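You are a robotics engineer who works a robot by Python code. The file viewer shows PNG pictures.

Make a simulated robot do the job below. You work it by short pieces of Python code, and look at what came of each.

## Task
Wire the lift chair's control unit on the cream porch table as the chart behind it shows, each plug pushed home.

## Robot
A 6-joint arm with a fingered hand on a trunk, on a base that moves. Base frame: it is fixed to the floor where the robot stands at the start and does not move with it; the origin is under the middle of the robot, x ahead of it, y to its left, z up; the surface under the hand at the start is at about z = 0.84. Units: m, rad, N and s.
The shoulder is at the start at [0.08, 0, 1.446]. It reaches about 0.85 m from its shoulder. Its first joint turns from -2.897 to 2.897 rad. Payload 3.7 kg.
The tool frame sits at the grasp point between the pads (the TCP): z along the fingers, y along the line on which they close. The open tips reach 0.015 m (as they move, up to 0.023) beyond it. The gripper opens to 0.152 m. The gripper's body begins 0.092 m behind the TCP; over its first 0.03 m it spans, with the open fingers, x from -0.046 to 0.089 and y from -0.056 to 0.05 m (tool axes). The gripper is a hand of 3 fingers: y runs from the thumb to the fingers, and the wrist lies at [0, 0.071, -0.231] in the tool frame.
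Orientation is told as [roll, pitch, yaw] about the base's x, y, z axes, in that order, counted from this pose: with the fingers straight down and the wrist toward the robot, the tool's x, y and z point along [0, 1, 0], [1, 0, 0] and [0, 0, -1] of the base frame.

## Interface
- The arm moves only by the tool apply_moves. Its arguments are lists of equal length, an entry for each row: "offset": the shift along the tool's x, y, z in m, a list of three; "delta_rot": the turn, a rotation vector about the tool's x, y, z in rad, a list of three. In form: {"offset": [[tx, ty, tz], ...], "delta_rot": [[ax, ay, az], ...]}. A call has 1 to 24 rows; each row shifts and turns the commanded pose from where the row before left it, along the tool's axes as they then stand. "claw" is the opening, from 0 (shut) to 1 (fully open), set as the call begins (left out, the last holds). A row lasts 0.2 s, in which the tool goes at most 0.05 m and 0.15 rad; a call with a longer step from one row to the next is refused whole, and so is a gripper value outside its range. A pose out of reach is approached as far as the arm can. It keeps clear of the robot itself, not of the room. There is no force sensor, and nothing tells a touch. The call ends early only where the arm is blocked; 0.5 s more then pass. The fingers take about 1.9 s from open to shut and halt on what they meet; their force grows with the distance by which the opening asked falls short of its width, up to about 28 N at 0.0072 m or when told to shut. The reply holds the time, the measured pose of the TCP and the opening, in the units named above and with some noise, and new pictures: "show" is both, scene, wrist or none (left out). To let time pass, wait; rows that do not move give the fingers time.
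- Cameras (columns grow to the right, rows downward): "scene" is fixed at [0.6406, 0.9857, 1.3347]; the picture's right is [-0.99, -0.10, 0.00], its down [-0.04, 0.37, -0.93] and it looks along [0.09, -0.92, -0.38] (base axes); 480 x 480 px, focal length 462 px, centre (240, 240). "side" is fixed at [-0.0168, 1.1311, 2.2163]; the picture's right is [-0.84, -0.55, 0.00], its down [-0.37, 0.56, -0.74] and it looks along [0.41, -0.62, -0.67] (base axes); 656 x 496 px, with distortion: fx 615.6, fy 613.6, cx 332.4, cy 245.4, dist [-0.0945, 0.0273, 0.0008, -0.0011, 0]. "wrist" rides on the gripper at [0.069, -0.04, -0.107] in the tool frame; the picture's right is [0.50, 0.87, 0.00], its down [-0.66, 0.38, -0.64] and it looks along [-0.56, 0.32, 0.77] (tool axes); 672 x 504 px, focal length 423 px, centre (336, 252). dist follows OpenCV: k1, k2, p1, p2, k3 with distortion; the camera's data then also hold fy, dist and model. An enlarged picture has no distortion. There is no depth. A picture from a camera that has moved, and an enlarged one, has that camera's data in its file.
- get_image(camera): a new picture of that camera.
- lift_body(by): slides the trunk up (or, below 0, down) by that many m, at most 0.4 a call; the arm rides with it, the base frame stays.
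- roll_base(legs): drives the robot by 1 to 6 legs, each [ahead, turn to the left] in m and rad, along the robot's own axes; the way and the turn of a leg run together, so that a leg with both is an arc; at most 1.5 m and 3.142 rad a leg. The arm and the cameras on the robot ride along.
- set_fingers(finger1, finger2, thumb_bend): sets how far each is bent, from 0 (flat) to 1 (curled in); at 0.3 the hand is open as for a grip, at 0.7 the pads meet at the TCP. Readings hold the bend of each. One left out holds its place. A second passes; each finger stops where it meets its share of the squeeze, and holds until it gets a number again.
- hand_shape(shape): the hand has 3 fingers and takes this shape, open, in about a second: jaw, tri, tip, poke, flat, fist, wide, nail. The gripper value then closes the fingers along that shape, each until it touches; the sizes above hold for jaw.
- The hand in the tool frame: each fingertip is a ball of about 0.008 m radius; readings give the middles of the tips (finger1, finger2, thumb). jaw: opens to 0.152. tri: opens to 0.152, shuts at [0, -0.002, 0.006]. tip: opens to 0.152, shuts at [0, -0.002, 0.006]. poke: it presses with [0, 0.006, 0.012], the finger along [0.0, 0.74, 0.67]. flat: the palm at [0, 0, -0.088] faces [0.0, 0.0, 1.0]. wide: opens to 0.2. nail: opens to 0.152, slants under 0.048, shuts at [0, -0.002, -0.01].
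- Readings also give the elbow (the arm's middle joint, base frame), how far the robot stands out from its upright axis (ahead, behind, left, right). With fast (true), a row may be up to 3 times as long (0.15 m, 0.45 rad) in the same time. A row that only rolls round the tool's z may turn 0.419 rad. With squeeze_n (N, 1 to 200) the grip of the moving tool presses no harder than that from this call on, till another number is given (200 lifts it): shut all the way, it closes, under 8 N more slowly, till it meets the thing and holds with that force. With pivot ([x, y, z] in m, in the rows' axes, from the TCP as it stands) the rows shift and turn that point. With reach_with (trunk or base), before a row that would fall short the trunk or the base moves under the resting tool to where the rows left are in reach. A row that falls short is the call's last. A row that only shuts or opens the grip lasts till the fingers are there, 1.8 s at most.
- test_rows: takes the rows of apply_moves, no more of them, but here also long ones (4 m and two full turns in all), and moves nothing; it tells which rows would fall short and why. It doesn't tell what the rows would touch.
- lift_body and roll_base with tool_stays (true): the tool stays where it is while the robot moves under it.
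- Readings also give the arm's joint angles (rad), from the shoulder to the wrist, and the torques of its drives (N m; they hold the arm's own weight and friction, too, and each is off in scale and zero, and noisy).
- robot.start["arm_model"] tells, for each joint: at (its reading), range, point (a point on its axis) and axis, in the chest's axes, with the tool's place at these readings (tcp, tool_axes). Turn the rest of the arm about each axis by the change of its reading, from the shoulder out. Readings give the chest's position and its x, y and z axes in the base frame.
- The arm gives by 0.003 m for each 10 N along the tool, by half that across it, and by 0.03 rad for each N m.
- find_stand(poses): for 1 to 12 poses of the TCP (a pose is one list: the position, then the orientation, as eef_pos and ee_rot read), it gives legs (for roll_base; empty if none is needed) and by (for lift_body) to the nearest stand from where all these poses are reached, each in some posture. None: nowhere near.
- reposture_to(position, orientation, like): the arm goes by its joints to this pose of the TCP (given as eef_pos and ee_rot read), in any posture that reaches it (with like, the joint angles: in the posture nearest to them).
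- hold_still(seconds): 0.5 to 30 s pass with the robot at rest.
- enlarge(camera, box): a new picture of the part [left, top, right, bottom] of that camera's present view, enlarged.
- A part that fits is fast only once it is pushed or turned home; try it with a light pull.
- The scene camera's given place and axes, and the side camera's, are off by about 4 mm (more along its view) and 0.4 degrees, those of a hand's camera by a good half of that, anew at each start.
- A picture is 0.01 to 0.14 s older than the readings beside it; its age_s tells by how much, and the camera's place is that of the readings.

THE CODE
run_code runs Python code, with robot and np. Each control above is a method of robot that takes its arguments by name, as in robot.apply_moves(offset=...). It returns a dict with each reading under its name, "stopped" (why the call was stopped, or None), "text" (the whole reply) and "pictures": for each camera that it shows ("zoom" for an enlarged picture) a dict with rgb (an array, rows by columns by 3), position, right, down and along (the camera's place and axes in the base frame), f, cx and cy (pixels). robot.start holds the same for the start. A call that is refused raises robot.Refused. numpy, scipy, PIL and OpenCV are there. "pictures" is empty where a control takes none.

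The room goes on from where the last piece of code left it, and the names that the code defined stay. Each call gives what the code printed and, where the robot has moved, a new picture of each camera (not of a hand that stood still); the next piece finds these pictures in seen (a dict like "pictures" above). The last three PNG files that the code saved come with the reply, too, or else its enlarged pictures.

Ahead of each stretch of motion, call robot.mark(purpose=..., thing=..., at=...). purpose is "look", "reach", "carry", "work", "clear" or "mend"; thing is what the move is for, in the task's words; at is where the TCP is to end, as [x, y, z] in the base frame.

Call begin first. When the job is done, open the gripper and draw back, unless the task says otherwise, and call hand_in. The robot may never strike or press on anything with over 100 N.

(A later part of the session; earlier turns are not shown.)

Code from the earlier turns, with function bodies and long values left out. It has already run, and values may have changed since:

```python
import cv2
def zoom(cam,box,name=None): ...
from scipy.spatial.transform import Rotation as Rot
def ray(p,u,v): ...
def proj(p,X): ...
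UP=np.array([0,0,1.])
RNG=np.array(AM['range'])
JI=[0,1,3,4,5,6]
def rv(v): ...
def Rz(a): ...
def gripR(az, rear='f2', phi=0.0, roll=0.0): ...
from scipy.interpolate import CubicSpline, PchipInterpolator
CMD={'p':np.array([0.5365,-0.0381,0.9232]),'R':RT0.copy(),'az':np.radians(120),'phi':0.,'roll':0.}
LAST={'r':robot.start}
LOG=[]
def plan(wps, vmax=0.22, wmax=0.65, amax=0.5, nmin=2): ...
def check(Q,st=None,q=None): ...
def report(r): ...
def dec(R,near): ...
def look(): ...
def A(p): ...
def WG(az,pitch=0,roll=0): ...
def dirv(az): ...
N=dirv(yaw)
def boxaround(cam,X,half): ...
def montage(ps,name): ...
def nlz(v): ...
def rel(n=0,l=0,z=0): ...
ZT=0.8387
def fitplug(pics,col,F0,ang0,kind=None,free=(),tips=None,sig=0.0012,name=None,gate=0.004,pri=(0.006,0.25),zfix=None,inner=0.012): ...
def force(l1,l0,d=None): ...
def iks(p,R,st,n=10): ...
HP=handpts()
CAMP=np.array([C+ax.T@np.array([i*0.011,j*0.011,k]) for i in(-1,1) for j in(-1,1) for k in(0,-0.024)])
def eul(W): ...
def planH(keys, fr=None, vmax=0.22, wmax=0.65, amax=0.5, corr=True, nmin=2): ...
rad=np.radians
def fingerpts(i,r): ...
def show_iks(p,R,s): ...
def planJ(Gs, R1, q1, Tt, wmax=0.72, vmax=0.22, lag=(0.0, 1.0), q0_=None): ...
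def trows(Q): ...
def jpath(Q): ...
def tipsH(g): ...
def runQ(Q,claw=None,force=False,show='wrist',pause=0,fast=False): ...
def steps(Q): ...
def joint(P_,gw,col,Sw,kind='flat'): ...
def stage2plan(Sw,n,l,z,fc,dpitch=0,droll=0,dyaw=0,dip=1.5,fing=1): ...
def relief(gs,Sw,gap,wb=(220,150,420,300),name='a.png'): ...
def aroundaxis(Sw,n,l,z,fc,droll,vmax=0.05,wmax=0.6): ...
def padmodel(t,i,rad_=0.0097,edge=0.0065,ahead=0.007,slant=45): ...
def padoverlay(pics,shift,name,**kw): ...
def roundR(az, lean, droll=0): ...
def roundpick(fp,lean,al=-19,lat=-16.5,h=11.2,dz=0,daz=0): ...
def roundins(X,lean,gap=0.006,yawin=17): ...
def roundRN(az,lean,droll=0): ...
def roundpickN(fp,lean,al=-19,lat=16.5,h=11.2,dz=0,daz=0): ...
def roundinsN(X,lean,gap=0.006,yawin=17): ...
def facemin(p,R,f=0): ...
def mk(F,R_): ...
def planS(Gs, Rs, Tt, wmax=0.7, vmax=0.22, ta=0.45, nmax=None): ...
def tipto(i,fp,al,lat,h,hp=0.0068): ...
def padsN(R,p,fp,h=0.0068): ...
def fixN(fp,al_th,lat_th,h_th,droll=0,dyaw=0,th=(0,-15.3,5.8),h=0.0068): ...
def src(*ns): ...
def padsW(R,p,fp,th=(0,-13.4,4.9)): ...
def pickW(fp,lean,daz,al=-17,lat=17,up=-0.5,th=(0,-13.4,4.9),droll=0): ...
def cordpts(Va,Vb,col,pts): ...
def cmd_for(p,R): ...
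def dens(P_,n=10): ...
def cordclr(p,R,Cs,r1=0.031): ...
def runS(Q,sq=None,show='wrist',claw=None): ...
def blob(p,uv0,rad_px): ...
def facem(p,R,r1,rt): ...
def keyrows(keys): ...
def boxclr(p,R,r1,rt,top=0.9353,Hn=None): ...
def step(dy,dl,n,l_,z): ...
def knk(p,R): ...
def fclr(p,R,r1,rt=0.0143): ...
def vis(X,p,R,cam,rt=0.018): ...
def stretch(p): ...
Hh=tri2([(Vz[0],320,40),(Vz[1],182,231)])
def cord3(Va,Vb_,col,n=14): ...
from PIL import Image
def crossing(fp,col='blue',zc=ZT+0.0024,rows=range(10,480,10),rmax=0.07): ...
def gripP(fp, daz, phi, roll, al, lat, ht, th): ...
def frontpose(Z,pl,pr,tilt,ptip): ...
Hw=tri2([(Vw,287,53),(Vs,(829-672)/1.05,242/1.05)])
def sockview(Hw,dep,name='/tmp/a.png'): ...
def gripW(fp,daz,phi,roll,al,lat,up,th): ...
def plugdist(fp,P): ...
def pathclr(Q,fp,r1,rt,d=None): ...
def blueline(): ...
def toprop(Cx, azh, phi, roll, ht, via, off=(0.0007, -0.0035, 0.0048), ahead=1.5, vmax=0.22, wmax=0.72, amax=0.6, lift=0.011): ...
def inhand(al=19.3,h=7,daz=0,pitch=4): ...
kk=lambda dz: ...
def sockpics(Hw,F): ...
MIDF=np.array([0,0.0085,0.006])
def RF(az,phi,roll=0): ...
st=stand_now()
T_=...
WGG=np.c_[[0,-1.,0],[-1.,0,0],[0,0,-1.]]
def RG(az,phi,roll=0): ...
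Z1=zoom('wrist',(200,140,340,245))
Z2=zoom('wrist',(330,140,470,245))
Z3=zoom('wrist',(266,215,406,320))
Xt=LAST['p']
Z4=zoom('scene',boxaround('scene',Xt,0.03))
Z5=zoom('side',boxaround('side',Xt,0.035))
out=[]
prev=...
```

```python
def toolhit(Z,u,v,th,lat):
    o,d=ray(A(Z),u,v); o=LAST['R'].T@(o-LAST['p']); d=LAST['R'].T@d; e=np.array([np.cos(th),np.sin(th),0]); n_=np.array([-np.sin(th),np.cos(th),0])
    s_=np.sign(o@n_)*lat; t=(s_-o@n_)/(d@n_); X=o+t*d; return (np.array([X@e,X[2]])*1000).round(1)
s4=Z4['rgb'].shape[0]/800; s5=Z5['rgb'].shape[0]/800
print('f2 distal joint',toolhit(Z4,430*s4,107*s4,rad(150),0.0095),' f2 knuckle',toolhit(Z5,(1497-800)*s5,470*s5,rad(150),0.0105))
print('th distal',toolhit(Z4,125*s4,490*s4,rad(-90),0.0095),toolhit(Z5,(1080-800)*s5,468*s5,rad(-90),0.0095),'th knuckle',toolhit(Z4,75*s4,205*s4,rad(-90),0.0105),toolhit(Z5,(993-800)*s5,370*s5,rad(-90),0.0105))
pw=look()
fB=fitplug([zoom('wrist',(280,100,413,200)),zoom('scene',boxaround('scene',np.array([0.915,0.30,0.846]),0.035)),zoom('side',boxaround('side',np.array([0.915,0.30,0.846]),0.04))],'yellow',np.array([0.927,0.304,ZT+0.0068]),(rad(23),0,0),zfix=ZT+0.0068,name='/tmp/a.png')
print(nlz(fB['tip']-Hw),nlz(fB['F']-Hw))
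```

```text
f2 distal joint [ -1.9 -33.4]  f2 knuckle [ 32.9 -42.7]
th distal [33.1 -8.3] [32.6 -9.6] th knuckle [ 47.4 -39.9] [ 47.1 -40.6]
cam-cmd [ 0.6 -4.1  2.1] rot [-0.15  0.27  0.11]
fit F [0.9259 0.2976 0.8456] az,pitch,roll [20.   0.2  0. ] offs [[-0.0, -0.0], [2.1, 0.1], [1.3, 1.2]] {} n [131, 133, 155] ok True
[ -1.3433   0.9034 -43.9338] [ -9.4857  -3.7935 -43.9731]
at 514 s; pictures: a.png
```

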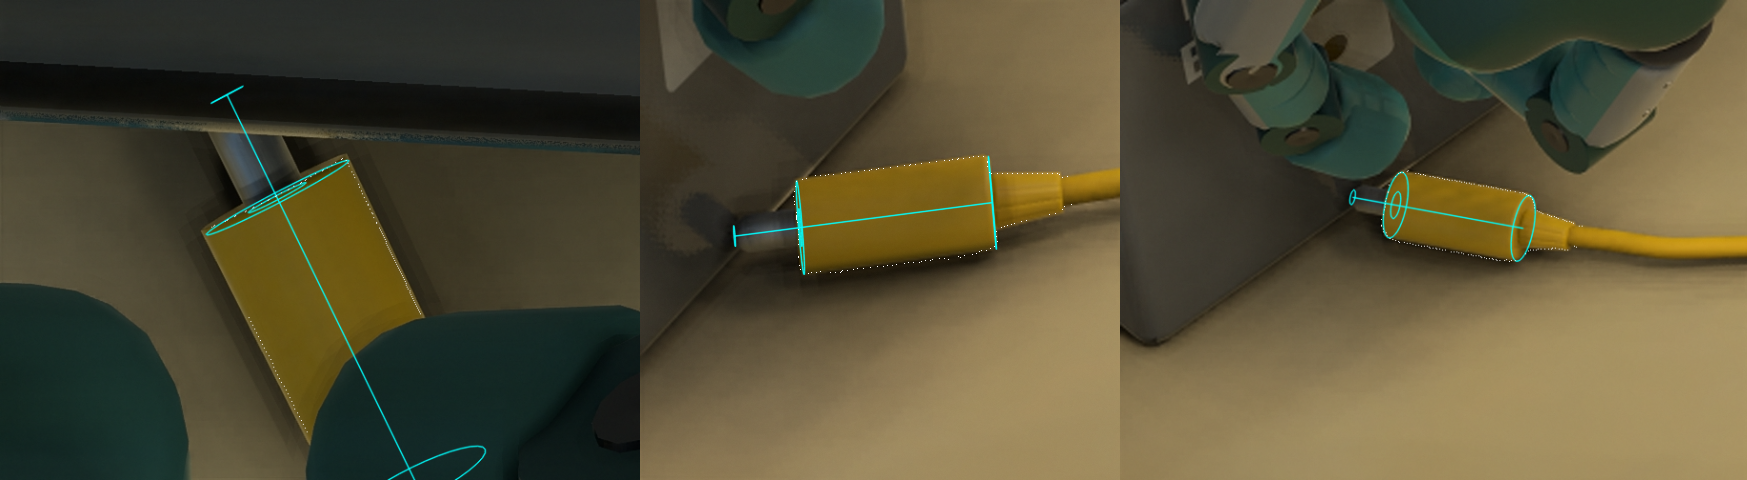

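```python
MIDG=np.array([0,0.0082,0.006]); FRG=(MIDG,WGG)
def seg(K,n=6): return np.vstack([K[j]+np.outer(np.linspace(0,1,n),K[j+1]-K[j]) for j in range(len(K)-1)])
def foldpts(th):
    e=np.array([np.cos(th),np.sin(th),0]); z=np.array([0,0,1.]); return seg(np.array([0.033*e-0.092*z,0.033*e-0.043*z,-0.002*e-0.0334*z,-0.021*e-0.047*z]))
BODY=HP[HP[:,2]<-0.09]
def handparts(r=0.0195,fold=True):
    return dict(f=(np.vstack([fingerpts(0,r-0.002),fingerpts(1,r-0.002)]),0.010),th=(foldpts(rad(-90)) if fold else fingerpts(2,r-0.002),0.0108),body=(BODY,0.004),cam=(CAMP,0.003),wr=(seg(np.array([[0,0,-0.13],[0,0.071,-0.231]])),0.055))
def wallD(X,top=0.946):
    n_=(Hw-X)@N; h=X[:,2]-top; return np.where(h<0,n_,np.where(n_<0,h,np.hypot(n_,h)))
def clrG(Q,r=0.0195,fold=True,top=0.946,d=None):
    d=LAST['p']-CMD['p'] if d is None else d; out={}
    for nm,(P,rr) in handparts(r,fold).items():
        w=[];t=[]
        for k in Q:
            X=k[:3]+d+P@gripR(k[3],'f2',k[4],k[5]).T; w.append(wallD(X,top).min()-rr); t.append(X[:,2].min()-ZT-rr)
        print(nm,'wall min %.0f (row %d) end %.0f | table min %.0f end %.0f'%(min(w)*1000,np.argmin(w),w[-1]*1000,min(t)*1000,t[-1]*1000))
def pinchpt(fp,al,ht,lat=0):
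    a_=dirv(fp['ang'][0]); X=fp['F']+(al*a_+lat*np.cross(UP,a_))/1000; X[2]=ZT+ht/1000; return X
Xp=pinchpt(fB,-20,12.5); Rg=RG(14,40); print(Xp,show_iks(Xp-Rg@MIDG,Rg,st))
clrG([np.r_[Xp-Rg@MIDG,dec(Rg,0)]],d=np.zeros(3))
Xh=Xp-0.022*dirv(rad(14))+0.025*UP
q1=[q for q in iks(Xh-Rg@MIDG,Rg,st,14) if q[6]<0][0]; print(q1.round(2))
X0=CMD['p']+CMD['R']@MIDG
Q=planJ([(0.25,X0-0.05*N+0.02*UP),(0.65,Xh-0.04*N+0.04*UP),(1.0,Xh-np.array([0.001,-0.0038,0.004]))],Rg,q1,MIDG,wmax=1.13,lag=(0.04,1.0))
print(len(Q),check(Q),steps(Q)); clrG(Q,r=0.023,fold=False); print(jpath(Q).round(2)); print(trows(Q)['text'][:300])
```

```text
[0.9071 0.2908 0.8512] [([0.11, 0.21, 1.18, -1.53, -0.32, -1.55], 1.15), ([0.11, 0.21, 1.19, 1.61, 0.32, 1.59], 0.64)]
f wall min 11 (row 0) end 11 | table min 2 end 2
th wall min 16 (row 0) end 16 | table min 34 end 34
body wall min 37 (row 0) end 37 | table min 57 end 57
cam wall min 26 (row 0) end 26 | table min 118 end 118
wr wall min 47 (row 0) end 47 | table min 67 end 67
[ 0.09  0.13  0.    1.4  -1.19 -0.37 -1.92]
28 {'n': 28, 'margin': 0.441, 'err': 0.0, 'jump': 0.44, 'q': array([ 0.08,  0.13,  1.38, -1.24, -0.37, -1.86])} (np.float64(0.0118), np.float64(0.224))
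f wall min 15 (row 0) end 32 | table min 24 end 24
th wall min 14 (row 27) end 14 | table min -1 end 45
body wall min 58 (row 22) end 65 | table min -11 end 80
cam wall min 41 (row 23) end 56 | table min -47 end 141
wr wall min 60 (row 0) end 72 | table min -16 end 90
[[ 0.16  0.35  1.39  0.16 -0.81  2.56]
 [ 0.1   0.32  1.43  0.06 -0.8   2.53]
 [ 0.02  0.27  1.46 -0.08 -0.79  2.46]
 [-0.06  0.24  1.46 -0.23 -0.76  2.39]
 [-0.13  0.2   1.44 -0.37 -0.74  2.32]
 [-0.18  0.18  1.4  -0.51 -0.7   2.25]
 [-0.21  0.16  1.34 -0.64 -0.67  2.18]
 [-0.22  0.14  1.28 -0.77 -0.63  2.1 ]
 [-0.22  0.12  1.23 -0.9  -0.59  2.01]
 [-0.2   0.1   1.18 -1.02 -0.55  1.91]
 [-0.17  0.08  1.15 -1.14 -0.51  1.8 ]
 [-0.12  0.05  1.13 -1.24 -0.47  1.66]
 [-0.06  0.03  1.14 -1.33 -0.42  1.5 ]
 [ 0.02  0.    1.16 -1.39 -0.37  1.3 ]
 [ 0.09 -0.02  1.2  -1.41 -0.32  1.05]
 [ 0.16 -0.04  1.25 -1.36 -0.27  0.75]
 [ 0.23 -0.05  1.31 -1.24 -0.23  0.38]
 [ 0.27 -0.06  1.37 -1.05 -0.21 -0.06]
 [ 0.3  -0.06  1.43 -0.85 -0.21 -0.5 ]
 [ 0.31 -0.05  1.48 -0.72 -0.23 -0.86]
 [ 0.31 -0.03  1.51 -0.66 -0.26 -1.15]
 [ 0.29 -0.01  1.54 -0.66 -0.28 -1.38]
 [ 0.26  0.01  1.54 -0.71 -0.31 -1.55]
 [ 0.22  0.04  1.53 -0.8  -0.33 -1.68]
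 [ 0.17  0.07  1.5  -0.92 -0.35 -1.78]
 [ 0.12  0.1   1.45 -1.07 -0.36 -1.84]
 [ 0.09  0.12  1.4  -1.19 -0.37 -1.86]
 [ 0.08  0.13  1.38 -1.24 -0.37 -1.86]]
every row is in reach
fingertips at the last pose, as now bent (base frame): [[0.888, 0.276, 0.876], [0.869, 0.263, 0.927], [0.902, 0.29, 0.89]]
at 514 s; pictures: scene, wrist, side
```

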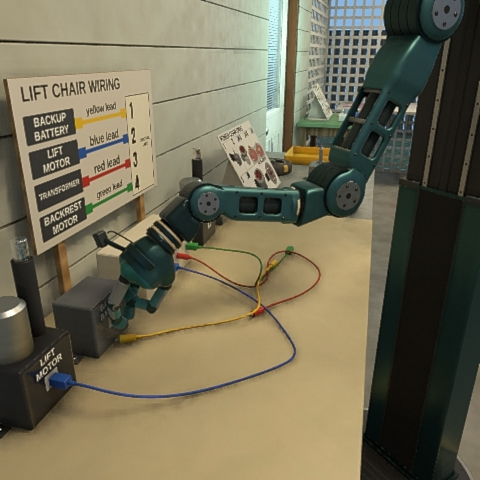

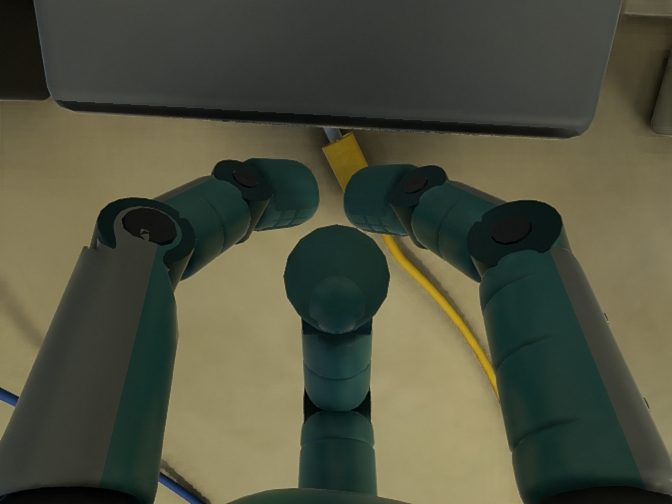

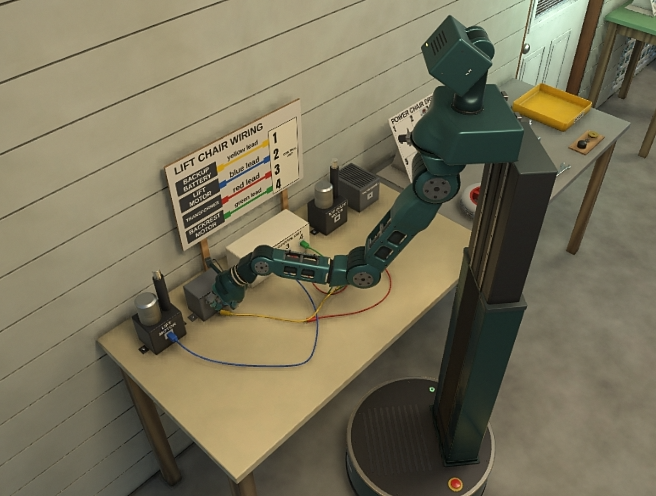

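```python
def planRoll(Gs,R1,psi,Tt,wmax=1.25,vmax=0.22,lag=(0.0,1.0),bump=None):
    # turn by psi about the tool's z while that axis swings evenly to its end direction
    R0=CMD['R']; sw=Rot.from_matrix(R1@(R0@Rz(psi)).T).as_rotvec()
    def Ru(x):
        w=np.clip((x-lag[0])/(lag[1]-lag[0]),0,1); R=rv(sw*w)@R0@Rz(psi*w)
        return R if bump is None else rv(np.array(bump)*np.sin(np.pi*w)**2)@R
    u=np.linspace(0,1,300); R_=Rot.from_matrix([Ru(x) for x in u])
    f=PchipInterpolator([0]+[k[0] for k in Gs],np.array([CMD['p']+CMD['R']@Tt]+[k[1] for k in Gs]),axis=0); P_=f(u)-R_.apply(Tt)
    tt=np.r_[0,np.cumsum(np.maximum(np.linalg.norm(np.diff(P_,axis=0),axis=1)/vmax,(R_[1:]*R_[:-1].inv()).magnitude()/wmax)+1e-9)]
    T0=tt[-1]; ta=min(0.45,T0); T=T0+ta; n=int(np.ceil(T/0.2)); t=np.linspace(0,T,2001); v=np.minimum(1,np.minimum(t,T-t)/ta); c=np.r_[0,np.cumsum((v[1:]+v[:-1])/2)]; c*=T0/c[-1]
    uu=np.interp(np.interp(np.arange(1,n+1)/n*T,t,c),tt,u); Q=[]; az=CMD['az']
    for x in uu:
        R=Ru(x); e=dec(R,az); az=e[0]; Q.append(np.r_[f(x)-R@Tt,e])
    print('swing',np.degrees(sw).round(1)); return np.array(Q)
dfree=np.array([0.001,-0.0038,0.004])
Q=planRoll([(0.25,X0-0.045*N+0.012*UP),(0.65,Xh-0.035*N+0.03*UP),(1.0,Xh-dfree)],Rg,rad(-315),MIDG,wmax=1.3,lag=(0.02,1.0))
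print(len(Q),check(Q),steps(Q)); clrG(Q,r=0.023,fold=False); J=jpath(Q); print(J.round(2)); print(np.abs(np.diff(J,axis=0)).max(0)/0.2); print(trows(Q)['text'][:300])
```

```text
swing [  7.7 -18.    7.4]
24 {'n': 24, 'margin': 0.0, 'err': 0.0091, 'jump': 0.27, 'q': array([ 0.08,  0.13,  1.38, -1.24, -0.37, -1.86])} (np.float64(0.0126), np.float64(0.258))
f wall min 11 (row 0) end 32 | table min 24 end 24
th wall min 14 (row 23) end 14 | table min 41 end 45
body wall min 57 (row 0) end 65 | table min 80 end 80
cam wall min 56 (row 23) end 56 | table min 105 end 141
wr wall min 57 (row 0) end 72 | table min 90 end 90
[[ 0.17  0.36  1.37  0.19 -0.81  2.51]
 [ 0.18  0.35  1.4   0.31 -0.89  2.3 ]
 [ 0.19  0.35  1.43  0.43 -1.04  2.03]
 [ 0.19  0.35  1.44  0.49 -1.2   1.8 ]
 [ 0.19  0.37  1.44  0.52 -1.37  1.59]
 [ 0.19  0.4   1.42  0.5  -1.53  1.39]
 [ 0.18  0.43  1.39  0.46 -1.67  1.19]
 [ 0.16  0.46  1.36  0.38 -1.79  0.99]
 [ 0.14  0.48  1.34  0.26 -1.89  0.77]
 [ 0.11  0.49  1.32  0.12 -1.97  0.54]
 [ 0.08  0.49  1.31 -0.04 -2.01  0.3 ]
 [ 0.05  0.48  1.32 -0.21 -2.01  0.06]
 [ 0.02  0.46  1.33 -0.39 -2.01 -0.18]
 [-0.01  0.44  1.35 -0.55 -1.95 -0.41]
 [-0.04  0.4   1.38 -0.7  -1.86 -0.62]
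 [-0.06  0.36  1.41 -0.83 -1.75 -0.81]
 [-0.08  0.32  1.43 -0.94 -1.6  -0.98]
 [-0.08  0.27  1.44 -1.02 -1.43 -1.14]
 [-0.07  0.23  1.44 -1.09 -1.24 -1.28]
 [-0.05  0.19  1.44 -1.16 -1.03 -1.41]
 [-0.02  0.16  1.43 -1.21 -0.8  -1.55]
 [ 0.03  0.14  1.41 -1.24 -0.58 -1.69]
 [ 0.06  0.13  1.39 -1.25 -0.42 -1.81]
 [ 0.08  0.13  1.38 -1.24 -0.37 -1.86]]
[0.2295 0.2237 0.1611 0.8803 1.1422 1.3456]
would fall short: row 11, 12, 13, 14 (row 11: joint 5 at its end (1 is at the shoulder); short by 0.004 m and 0.14 rad; another posture of the arm reaches the last pose; with reach_with the robot looks for a place from which the rows are in reach)
fingertips at the last pose, as now bent (base frame
at 514 s; pictures: scene, wrist, side
```

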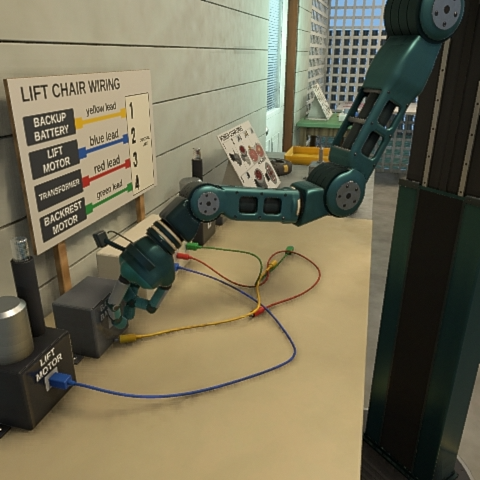

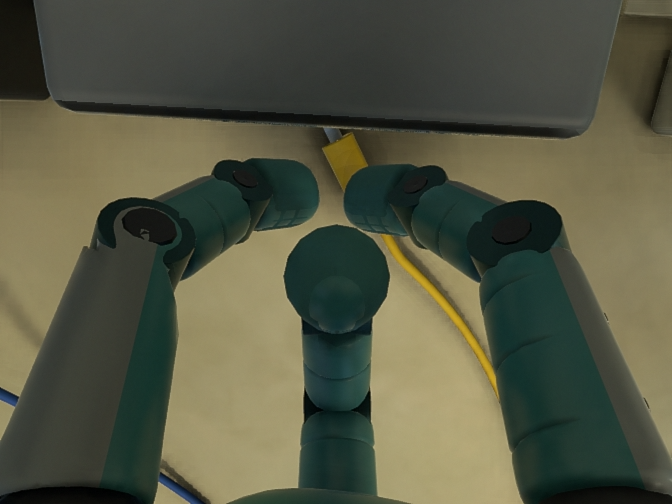

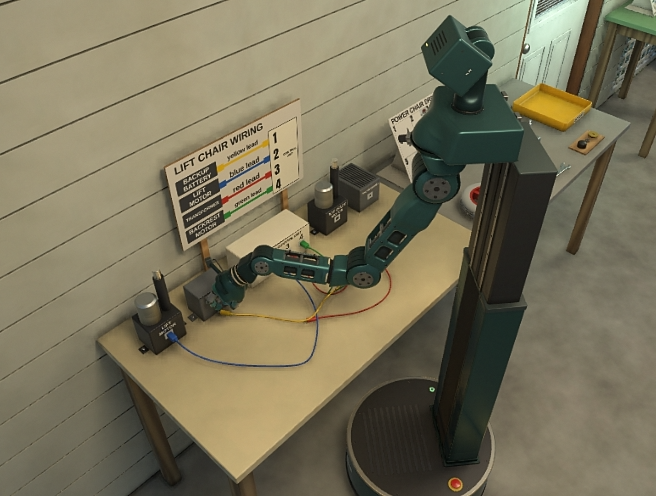

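```python
lr=np.cross(UP,dirv(rad(27)))
Q=planRoll([(0.25,X0-0.045*N+0.015*UP),(0.65,Xh-0.035*N+0.035*UP),(1.0,Xh-dfree)],Rg,rad(-315),MIDG,wmax=1.35,lag=(0.02,1.0),bump=-lr*0.3)
print(len(Q),check(Q),steps(Q)); clrG(Q,r=0.023,fold=False); J=jpath(Q); print(J[:,4].round(2)); print(np.abs(np.diff(J,axis=0)).max(0)/0.2); print(trows(Q)['text'][:100])
seen_=None
```

```text
swing [  7.7 -18.    7.4]
24 {'n': 24, 'margin': 0.223, 'err': 0.0, 'jump': 0.28, 'q': array([ 0.08,  0.13,  1.38, -1.24, -0.37, -1.86])} (np.float64(0.0128), np.float64(0.26))
f wall min 11 (row 0) end 32 | table min 24 end 24
th wall min 14 (row 23) end 14 | table min 39 end 45
body wall min 57 (row 0) end 65 | table min 80 end 80
cam wall min 56 (row 23) end 56 | table min 74 end 141
wr wall min 57 (row 0) end 72 | table min 90 end 90
[-0.81 -0.89 -1.02 -1.17 -1.31 -1.43 -1.54 -1.63 -1.7  -1.75 -1.78 -1.78
 -1.77 -1.74 -1.68 -1.6  -1.49 -1.36 -1.19 -1.   -0.79 -0.57 -0.42 -0.37]
[0.2372 0.0969 0.2122 0.8626 1.1063 1.3931]
every row is in reach
fingertips at the last pose, as now bent (base frame): [[0.888, 0.276, 0.876],
at 514 s; pictures: scene, wrist, side
```

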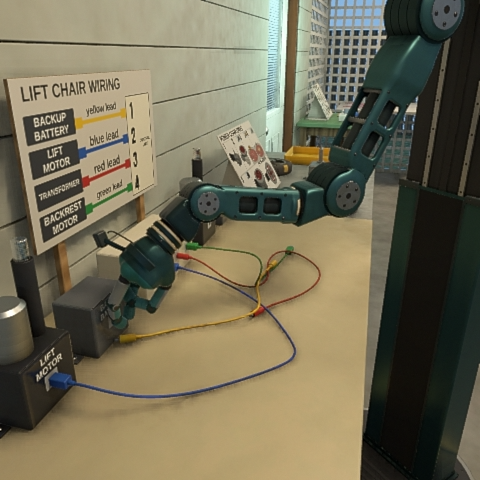

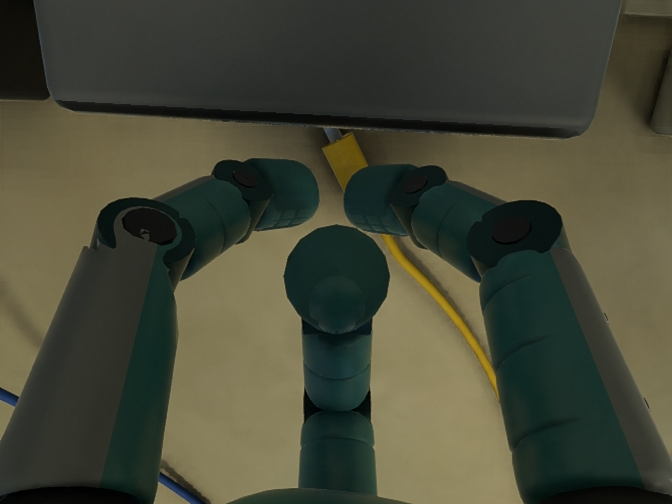

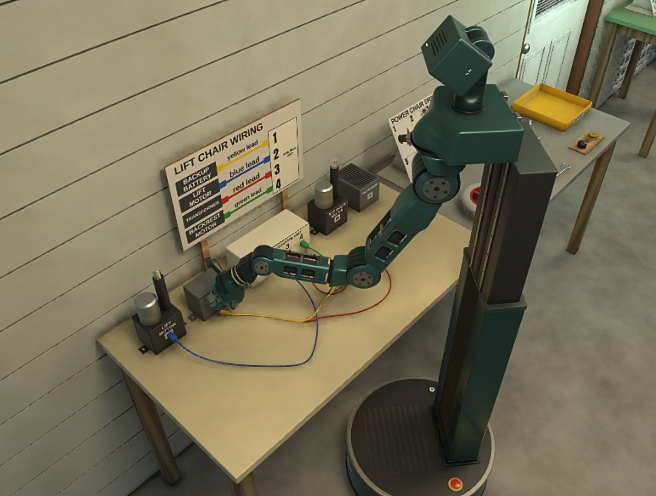

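```python
robot.mark(purpose='mend',thing='yellow plug (battery end)',at=(Xp-Rg@MIDG).round(4).tolist())
r=runQ(Q,claw=0.2,fast=True)
r=robot.set_fingers(finger1=0.635,finger2=0.635,thumb_bend=1.0); report(r); pw=look()
Xg=LAST['p']+LAST['R']@MIDG; print(Xg,nlz(Xg-Hw))
Z2=zoom('scene',boxaround('scene',Xg,0.07)); montage([pw,Z2],'/tmp/a.png')
```

```text
t 519.2 stop None eef [0.8858 0.2845 0.8838] cam-cmd [ 1.  -5.9  1.1] mm rot [ 0.14 -0.02  0.18] deg eef-cmd [-1.3 -5.3  1.7]
  bend [0.62, 0.62, 0.62] tips [[0.0211, 0.012, 0.007], [-0.0195, 0.0122, 0.0062], [-0.0004, -0.0237, 0.0072]] q [0.08, 0.115, 0.0, 1.405, -1.211, -0.365, -1.885] tau [0.26, 8.77, 1.09, 6.31, -0.41, 0.38, 0.02]
t 520.4 stop None eef [0.8859 0.2844 0.884 ] eef-cmd [-1.2 -5.4  1.9]
  bend [0.63, 0.63, 1.0] tips [[0.0193, 0.0115, 0.006], [-0.0191, 0.0114, 0.0059], [0.0002, 0.0288, -0.0365]] q [0.08, 0.115, 0.0, 1.405, -1.215, -0.367, -1.88] tau [-0.44, 8.62, 0.8, 6.09, -0.45, 0.35, 0.04]
cam-cmd [ 1.2 -6.   1.4] rot [ 0.26 -0.03  0.08]
[0.8859 0.2833 0.8736] [-46.3718 -24.777  -15.962 ]
at 520 s; pictures: scene, wrist, side, a.png
```

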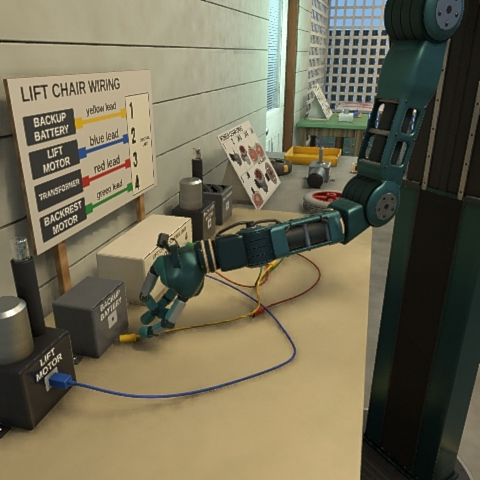

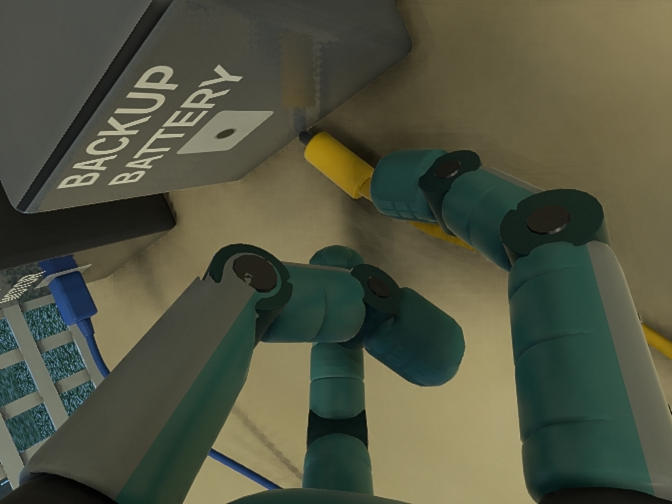

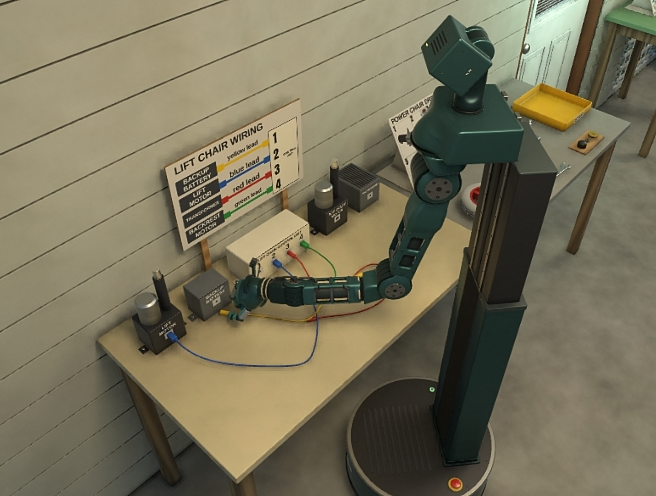

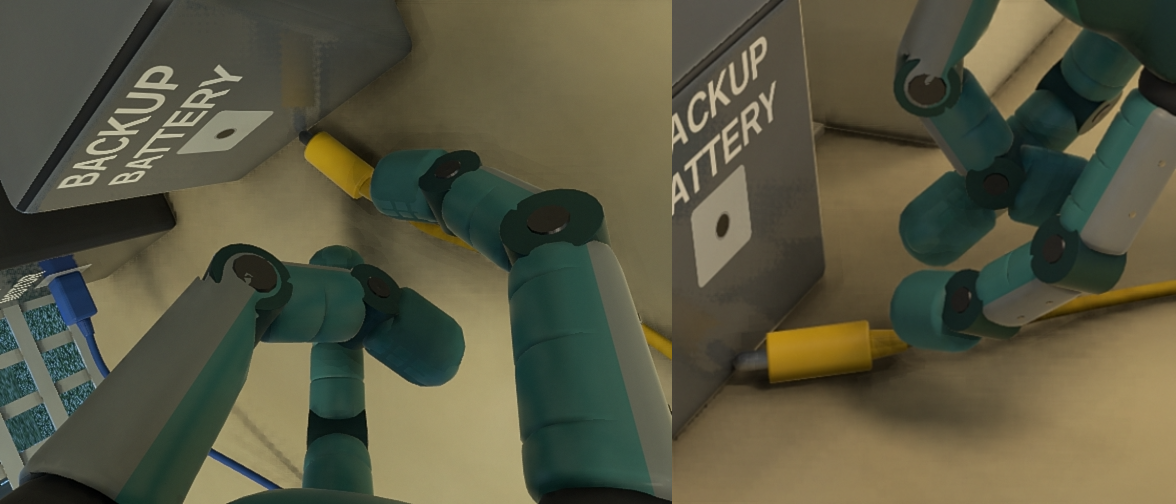

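```python
Vw=zoom('wrist',(280,110,400,200)); Xb=fB['F']-0.012*dirv(rad(20))
Vs=zoom('scene',boxaround('scene',Xb,0.035)); Vd=zoom('side',boxaround('side',Xb,0.04))
fB2=fitplug([Vw,Vs,Vd],'yellow',fB['F'],(rad(20),0,0),name='/tmp/a.png')
fB3=fitplug([Vw],'yellow',fB['F'],(rad(20),0,0))
Zh=zoom('wrist',(172,92,284,176)); Image.fromarray(stretch(Zh)).save('/tmp/b.png'); print(Zh['rgb'].shape, proj(A(Zh),Hw), proj(A(Zh),Hh))
tipsH(fB2)
# where the fingertips' reported middles fall in the scene view
Z2=zoom('scene',boxaround('scene',Xg,0.035)); im=stretch(Z2).copy()
for t in LAST['r']['fingertips'][:2]:
    X=LAST['p']+LAST['R']@np.array(t); u,v=proj(A(Z2),X); rr=0.008*Z2['f']/((X-Z2['position'])@Z2['along']); cv2.circle(im,(int(u),int(v)),int(rr),(255,0,255),1)
Image.fromarray(im).resize((960,960),Image.BICUBIC).save('/tmp/c.png')
```

```text
fit F [0.9274 0.2981 0.846 ] az,pitch,roll [20.3  0.6 -0. ] offs [[-0.0, -0.0], [0.5, -0.0], [-0.3, 0.6]] {} n [142, 152, 154] ok True
fit F [0.9278 0.2989 0.8446] az,pitch,roll [20.9 -0.6  0. ] offs [[0.0, 0.0]] {} n [143] ok True
(504, 672, 3) [301.2225 255.7442] [318.3167 249.2537]
f1 [-48.4 -18.3  25.9] over table 32.7
f2 [-44.2  19.8  26.1] over table 33.0
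at 520 s; pictures: a.png, b.png, c.png
```

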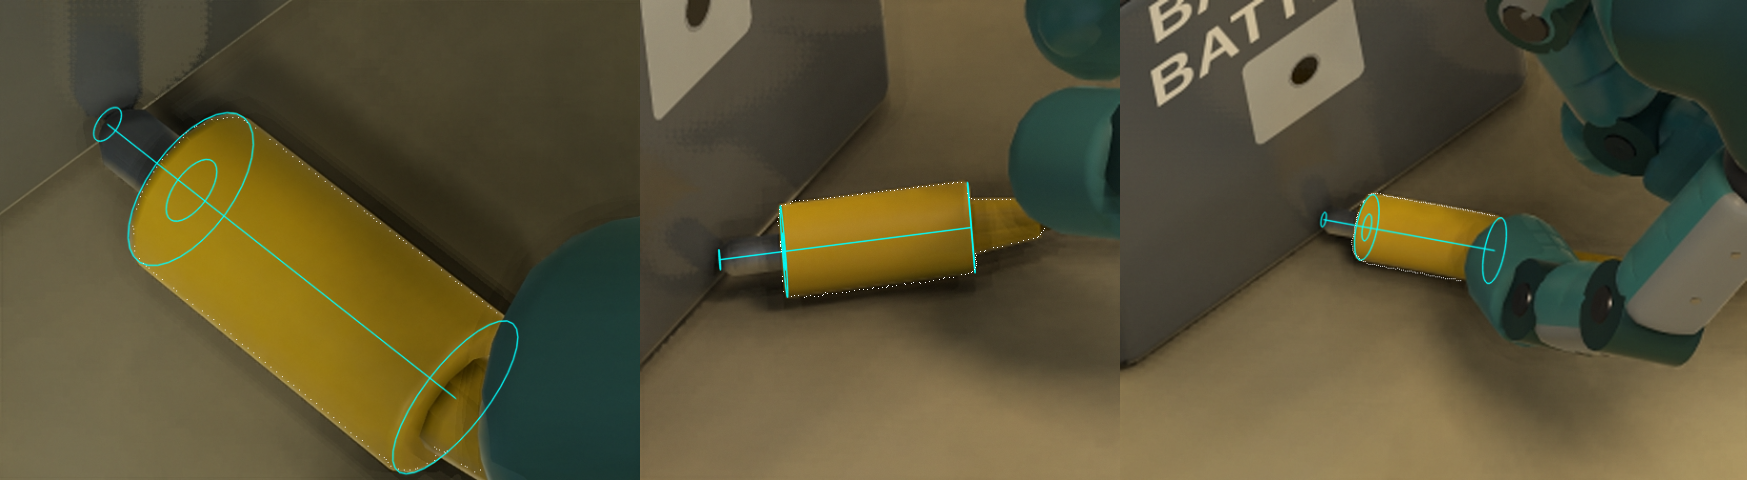

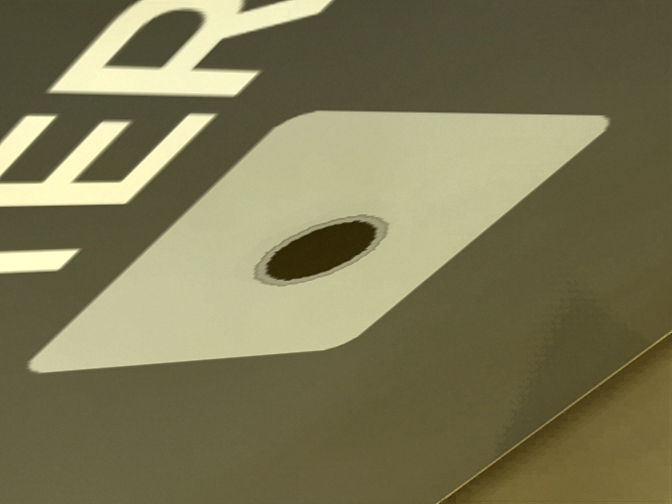

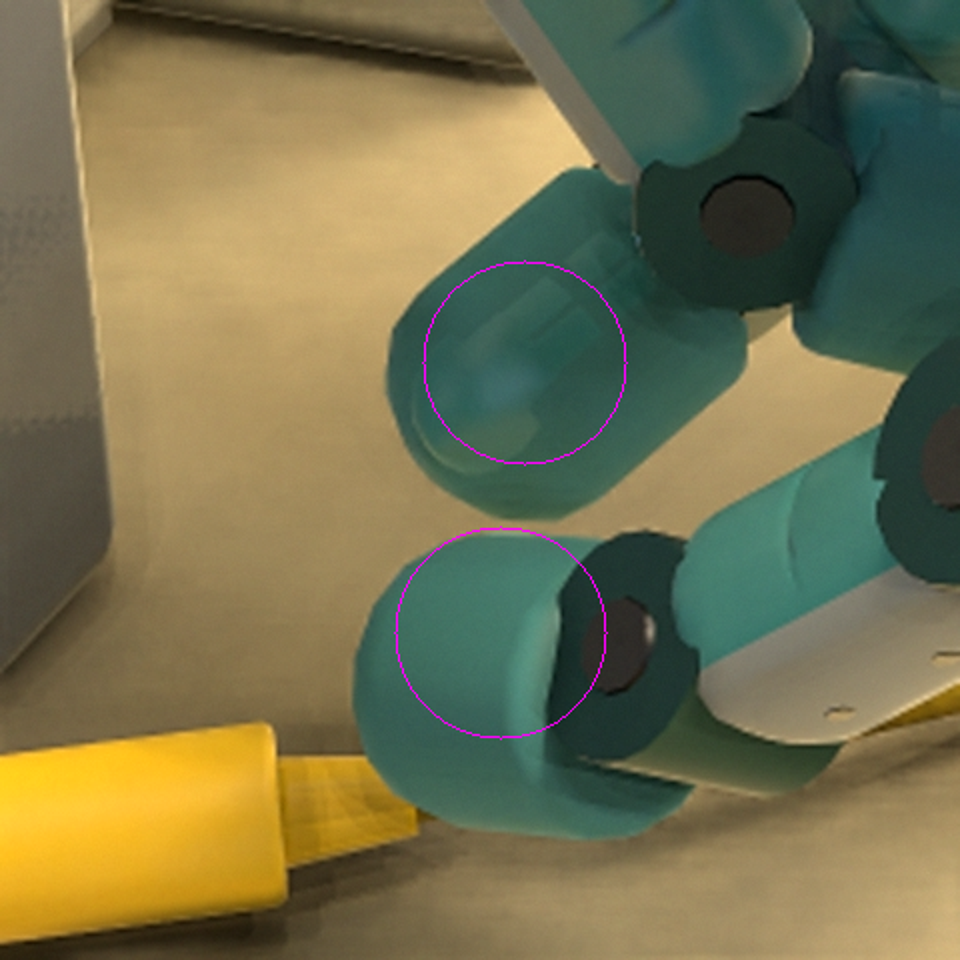

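```python
def planG(keys,**k): return planH([(X,rad(a_),rad(p_),rad(r_)) for X,a_,p_,r_ in keys],fr=FRG,**k)
def nowG():
    e=np.degrees(eul(LAST['R']@WGG)); X=LAST['p']+LAST['R']@MIDG; return X,e
fB=fB2; Xp=pinchpt(fB,-20,15.9); Xg,e=nowG(); print(Xg,e)
Q=planG([(Xp+0.006*UP-0.004*dirv(rad(18)),17,40,0),(Xp,18,40,0)],vmax=0.08,amax=0.3)
print(len(Q),check(Q)); clrG(Q,r=0.0223); print(jpath(Q).round(2))
r=runS(Q,sq=9); Xg,e=nowG(); print(Xg,e); tipsH(fB)
def picsG(X,half=0.035,wb=(270,110,430,230)):
    V=[zoom('wrist',wb),zoom('scene',boxaround('scene',X,half)),zoom('side',boxaround('side',X,half*1.15))]
    Image.fromarray(np.hstack([cv2.resize(stretch(Z),(Z['rgb'].shape[1]*600//Z['rgb'].shape[0],600),interpolation=cv2.INTER_CUBIC) for Z in V])).save('/tmp/b.png'); return V
V=picsG(Xp)
f_=fitplug(V,'yellow',fB['F'],(rad(20),0,0),name='/tmp/a.png'); tipsH(f_)
```

```text
[0.8859 0.2833 0.8736] [13.8708 40.0973  0.3228]
4 {'n': 4, 'margin': 1.153, 'err': 0.0, 'jump': 0.11, 'q': array([ 0.13,  0.21,  1.2 , -1.49, -0.23, -1.62])}
f wall min 8 (row 3) end 8 | table min 4 end 4
th wall min 14 (row 3) end 14 | table min 38 end 38
body wall min 34 (row 3) end 34 | table min 60 end 60
cam wall min 22 (row 3) end 22 | table min 122 end 122
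wr wall min 44 (row 3) end 44 | table min 71 end 71
[[ 0.08  0.14  1.36 -1.25 -0.35 -1.85]
 [ 0.1   0.17  1.29 -1.31 -0.3  -1.8 ]
 [ 0.12  0.2   1.22 -1.42 -0.25 -1.68]
 [ 0.13  0.21  1.2  -1.49 -0.23 -1.62]]
t 521.7 stop None eef [0.9093 0.2941 0.8655] cam-cmd [ 0.6 -4.8  1.9] mm rot [ 0.04  0.31 -0.23] deg eef-cmd [-0.5 -3.8  2.4]
  bend [0.63, 0.63, 1.0] tips [[0.0193, 0.0115, 0.006], [-0.0191, 0.0114, 0.0059], [-0.0003, 0.0294, -0.043]] q [0.129, 0.195, 0.0, 1.232, -1.391, -0.237, -1.714] tau [-0.69, 9.03, 0.97, 6.47, -0.24, 0.03, -0.01]
[0.908  0.2923 0.8551] [17.7825 39.6056 -0.1384]
f1 [-23.6 -17.8   7.2] over table 14.3
f2 [-21.8  20.5   7.3] over table 14.4
fit F [0.9275 0.2985 0.8469] az,pitch,roll [20.   0.6  0. ] offs [[0.0, 0.0], [0.2, -0.5], [-0.7, 0.6]] {} n [159, 144, 191] ok True
f1 [-23.7 -18.4   6.4] over table 14.3
f2 [-22.1  20.    6.4] over table 14.4
at 522 s; pictures: scene, wrist, side, a.png
```

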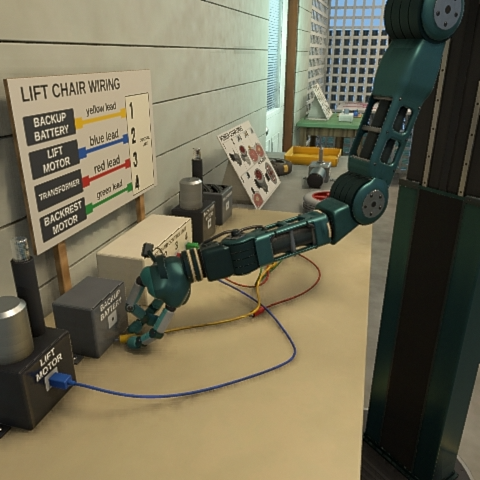

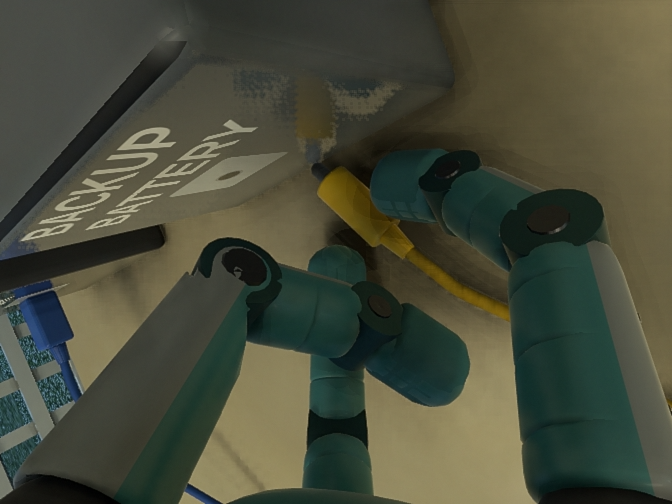

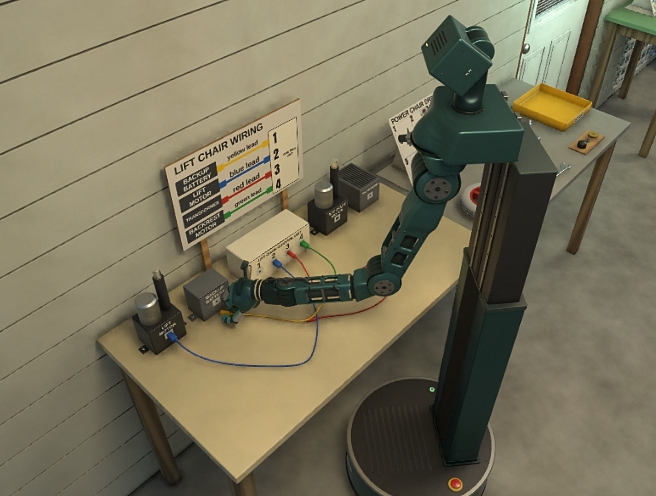

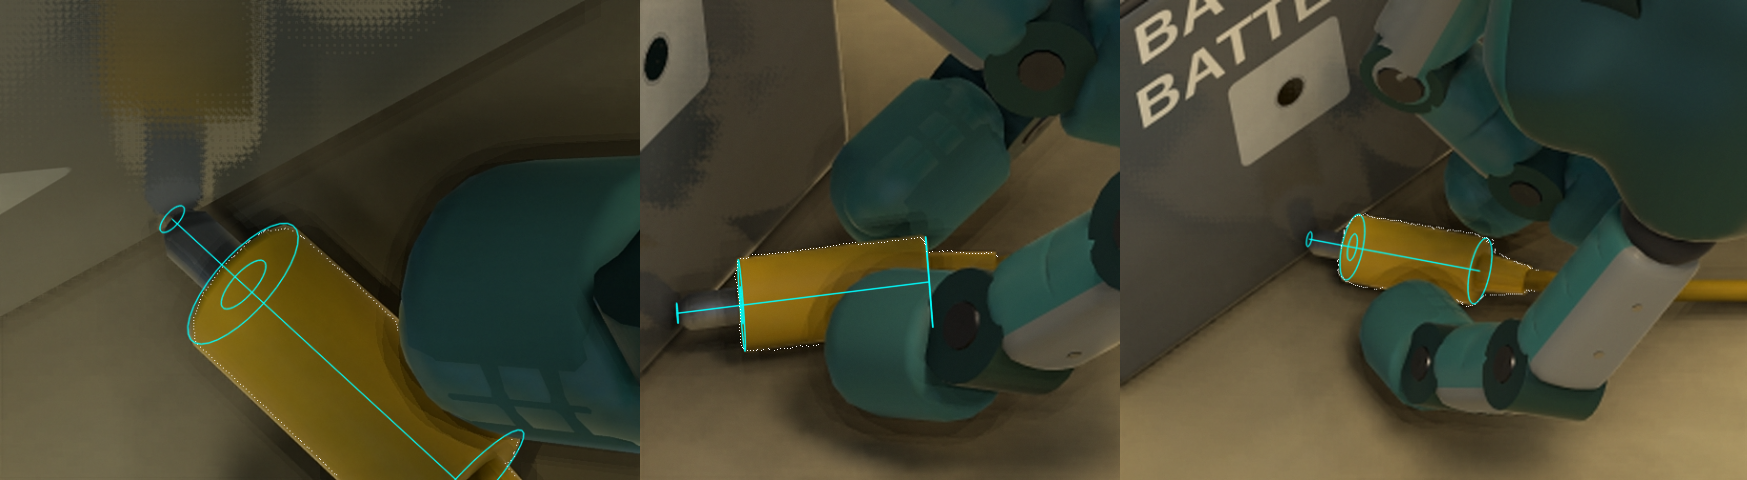

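```python
REF=LOG[-1]
r=robot.set_fingers(finger1=0.68,finger2=0.68); report(r); pw=look(); force(LOG[-1],REF)
V=picsG(Xp); f_=fitplug(V,'yellow',fB['F'],(rad(20),0,0),name='/tmp/a.png'); tipsH(f_)
BL=blueline(); print(BL.round(4))
```

```text
t 523.0 stop None eef [0.9091 0.2941 0.8656] eef-cmd [-0.7 -3.8  2.5]
  bend [0.68, 0.68, 1.0] tips [[0.0117, 0.006, 0.0053], [-0.0106, 0.0058, 0.007], [-0.0001, 0.0278, -0.0398]] q [0.127, 0.194, 0.0, 1.234, -1.389, -0.237, -1.716] tau [-0.39, 9.44, 1.49, 5.87, -0.32, 0.12, 0.07]
cam-cmd [ 0.3 -4.7  2. ] rot [ 0.04  0.31 -0.24]
dtau [ 0.3   0.41 -0.6  -0.08  0.09  0.08] per N along n [ 0.326  0.401  0.154 -0.074 -0.084 -0.045] F(n,l,z) [ 3.9  2.2 -3. ] n only -0.3
fit F [0.9266 0.3008 0.8467] az,pitch,roll [21.7  1.5  0. ] offs [[-0.0, -0.0], [0.4, -0.3], [-0.4, 0.6]] {} n [174, 230, 137] ok True
f1 [-20.  -12.6  11. ] over table 18.4
f2 [-17.2   9.6   9.7] over table 17.2
[[0.8216 0.4326 0.8411]
 [0.8133 0.4308 0.8411]
 [0.805  0.4291 0.8411]
 [0.7968 0.4265 0.8411]
 [0.7885 0.4244 0.8411]
 [0.7804 0.4214 0.8411]
 [0.7722 0.4183 0.8411]
 [0.7641 0.4149 0.8411]
 [0.7558 0.4114 0.8411]
 [0.7477 0.4071 0.8411]
 [0.7394 0.4035 0.8411]
 [0.7311 0.3991 0.8411]
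 [0.7229 0.3937 0.8411]
 [0.7145 0.3892 0.8411]
 [0.706  0.3842 0.8411]
 [0.6975 0.3787 0.8411]
 [0.6889 0.3731 0.8411]
 [0.6802 0.3679 0.8411]
 [0.6715 0.3617 0.8411]
 [0.6625 0.3559 0.8411]
 [0.6536 0.3495 0.8411]
 [0.6445 0.3421 0.8411]
 [0.6353 0.3346 0.8411]
 [0.6259 0.3253 0.8411]
 [0.6164 0.3112 0.8411]]
at 523 s; pictures: scene, wrist, side, a.png
```

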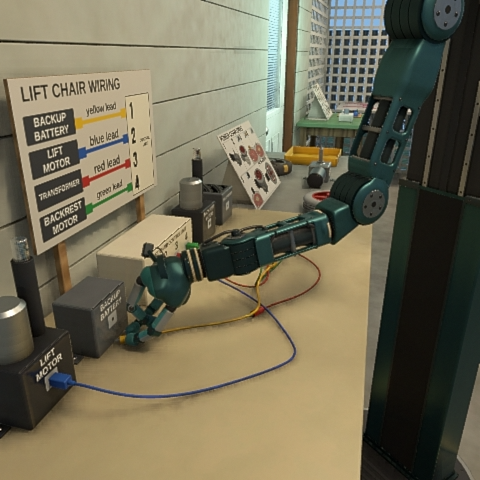

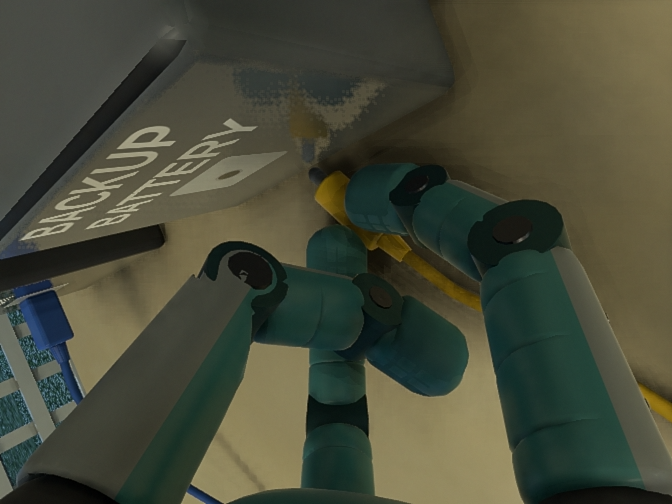

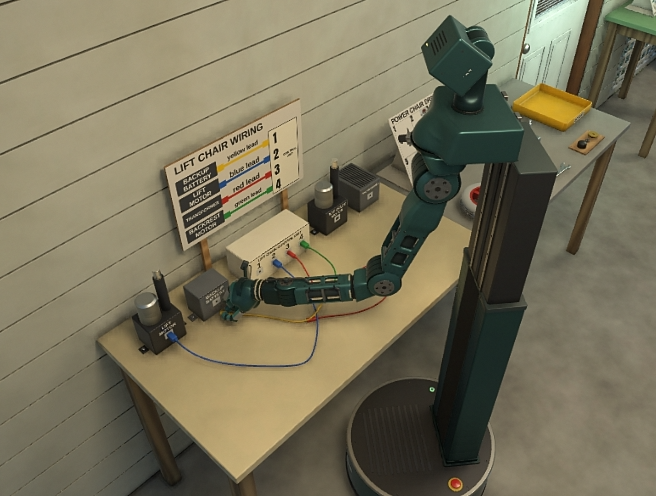

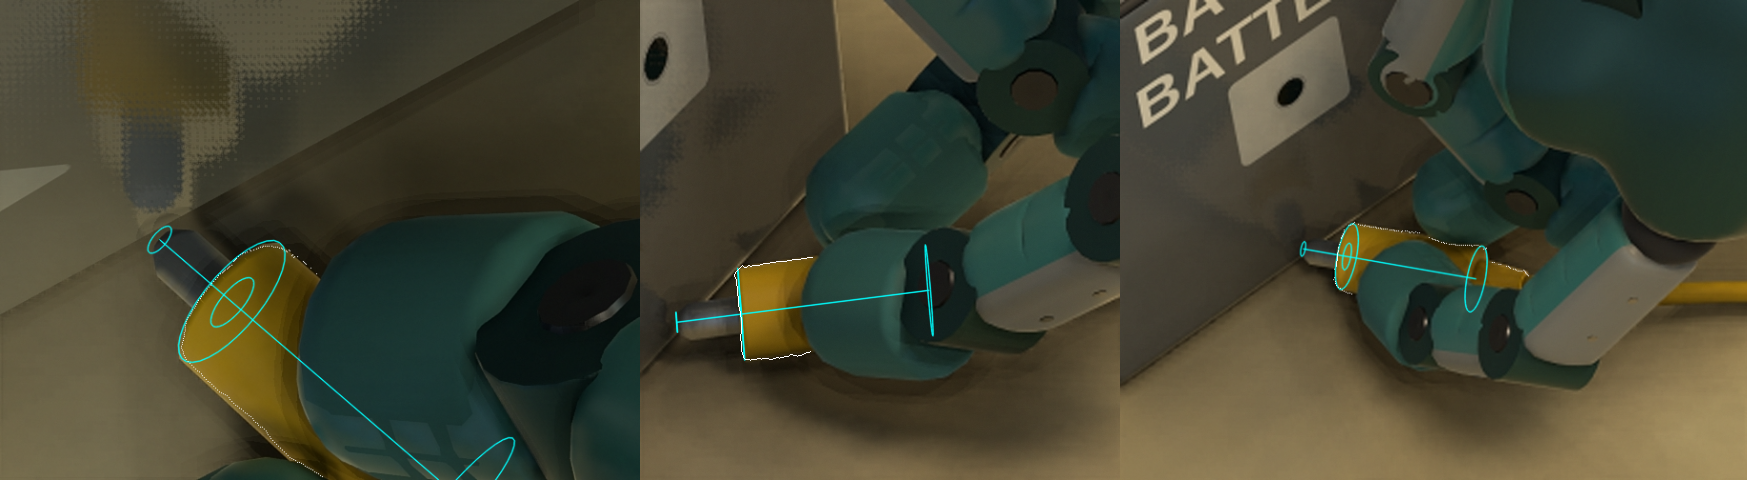

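```python
Q=plan([rel(0,0,-4.0)],vmax=0.02,amax=0.1,nmin=3); print(len(Q))
r=runS(Q); force(LOG[-1],REF)
V=picsG(Xp); f_=fitplug(V,'yellow',f_['F'],(rad(21),0,0),name='/tmp/a.png'); tipsH(f_)
```

```text
3
t 524.1 stop None eef [0.9086 0.2922 0.8654] cam-cmd [-0.6 -6.2  5.7] mm rot [-0.07  0.2  -0.28] deg eef-cmd [-1.2 -5.7  6.3]
  bend [0.68, 0.67, 1.0] tips [[0.0108, 0.0056, 0.0075], [-0.0106, 0.0058, 0.007], [0.0007, 0.0281, -0.0419]] q [0.127, 0.197, 0.0, 1.22, -1.442, -0.236, -1.663] tau [-0.88, 7.04, 0.95, 3.43, 0.01, 0.17, 0.15]
dtau [-0.19 -1.99 -3.04  0.25  0.14  0.16] per N along n [ 0.326  0.402  0.156 -0.073 -0.091 -0.045] F(n,l,z) [ 4.6  3.3 -8.7] n only -3.5
fit F [0.9262 0.3    0.8464] az,pitch,roll [20.3  1.4  0. ] offs [[-0.0, -0.0], [1.1, -0.2], [0.2, 0.8]] {} n [173, 234, 252] ok True
f1 [-18.7 -12.8   9.5] over table 16.7
f2 [-18.1   8.6   9.7] over table 16.9
at 524 s; pictures: scene, wrist, side, a.png
```

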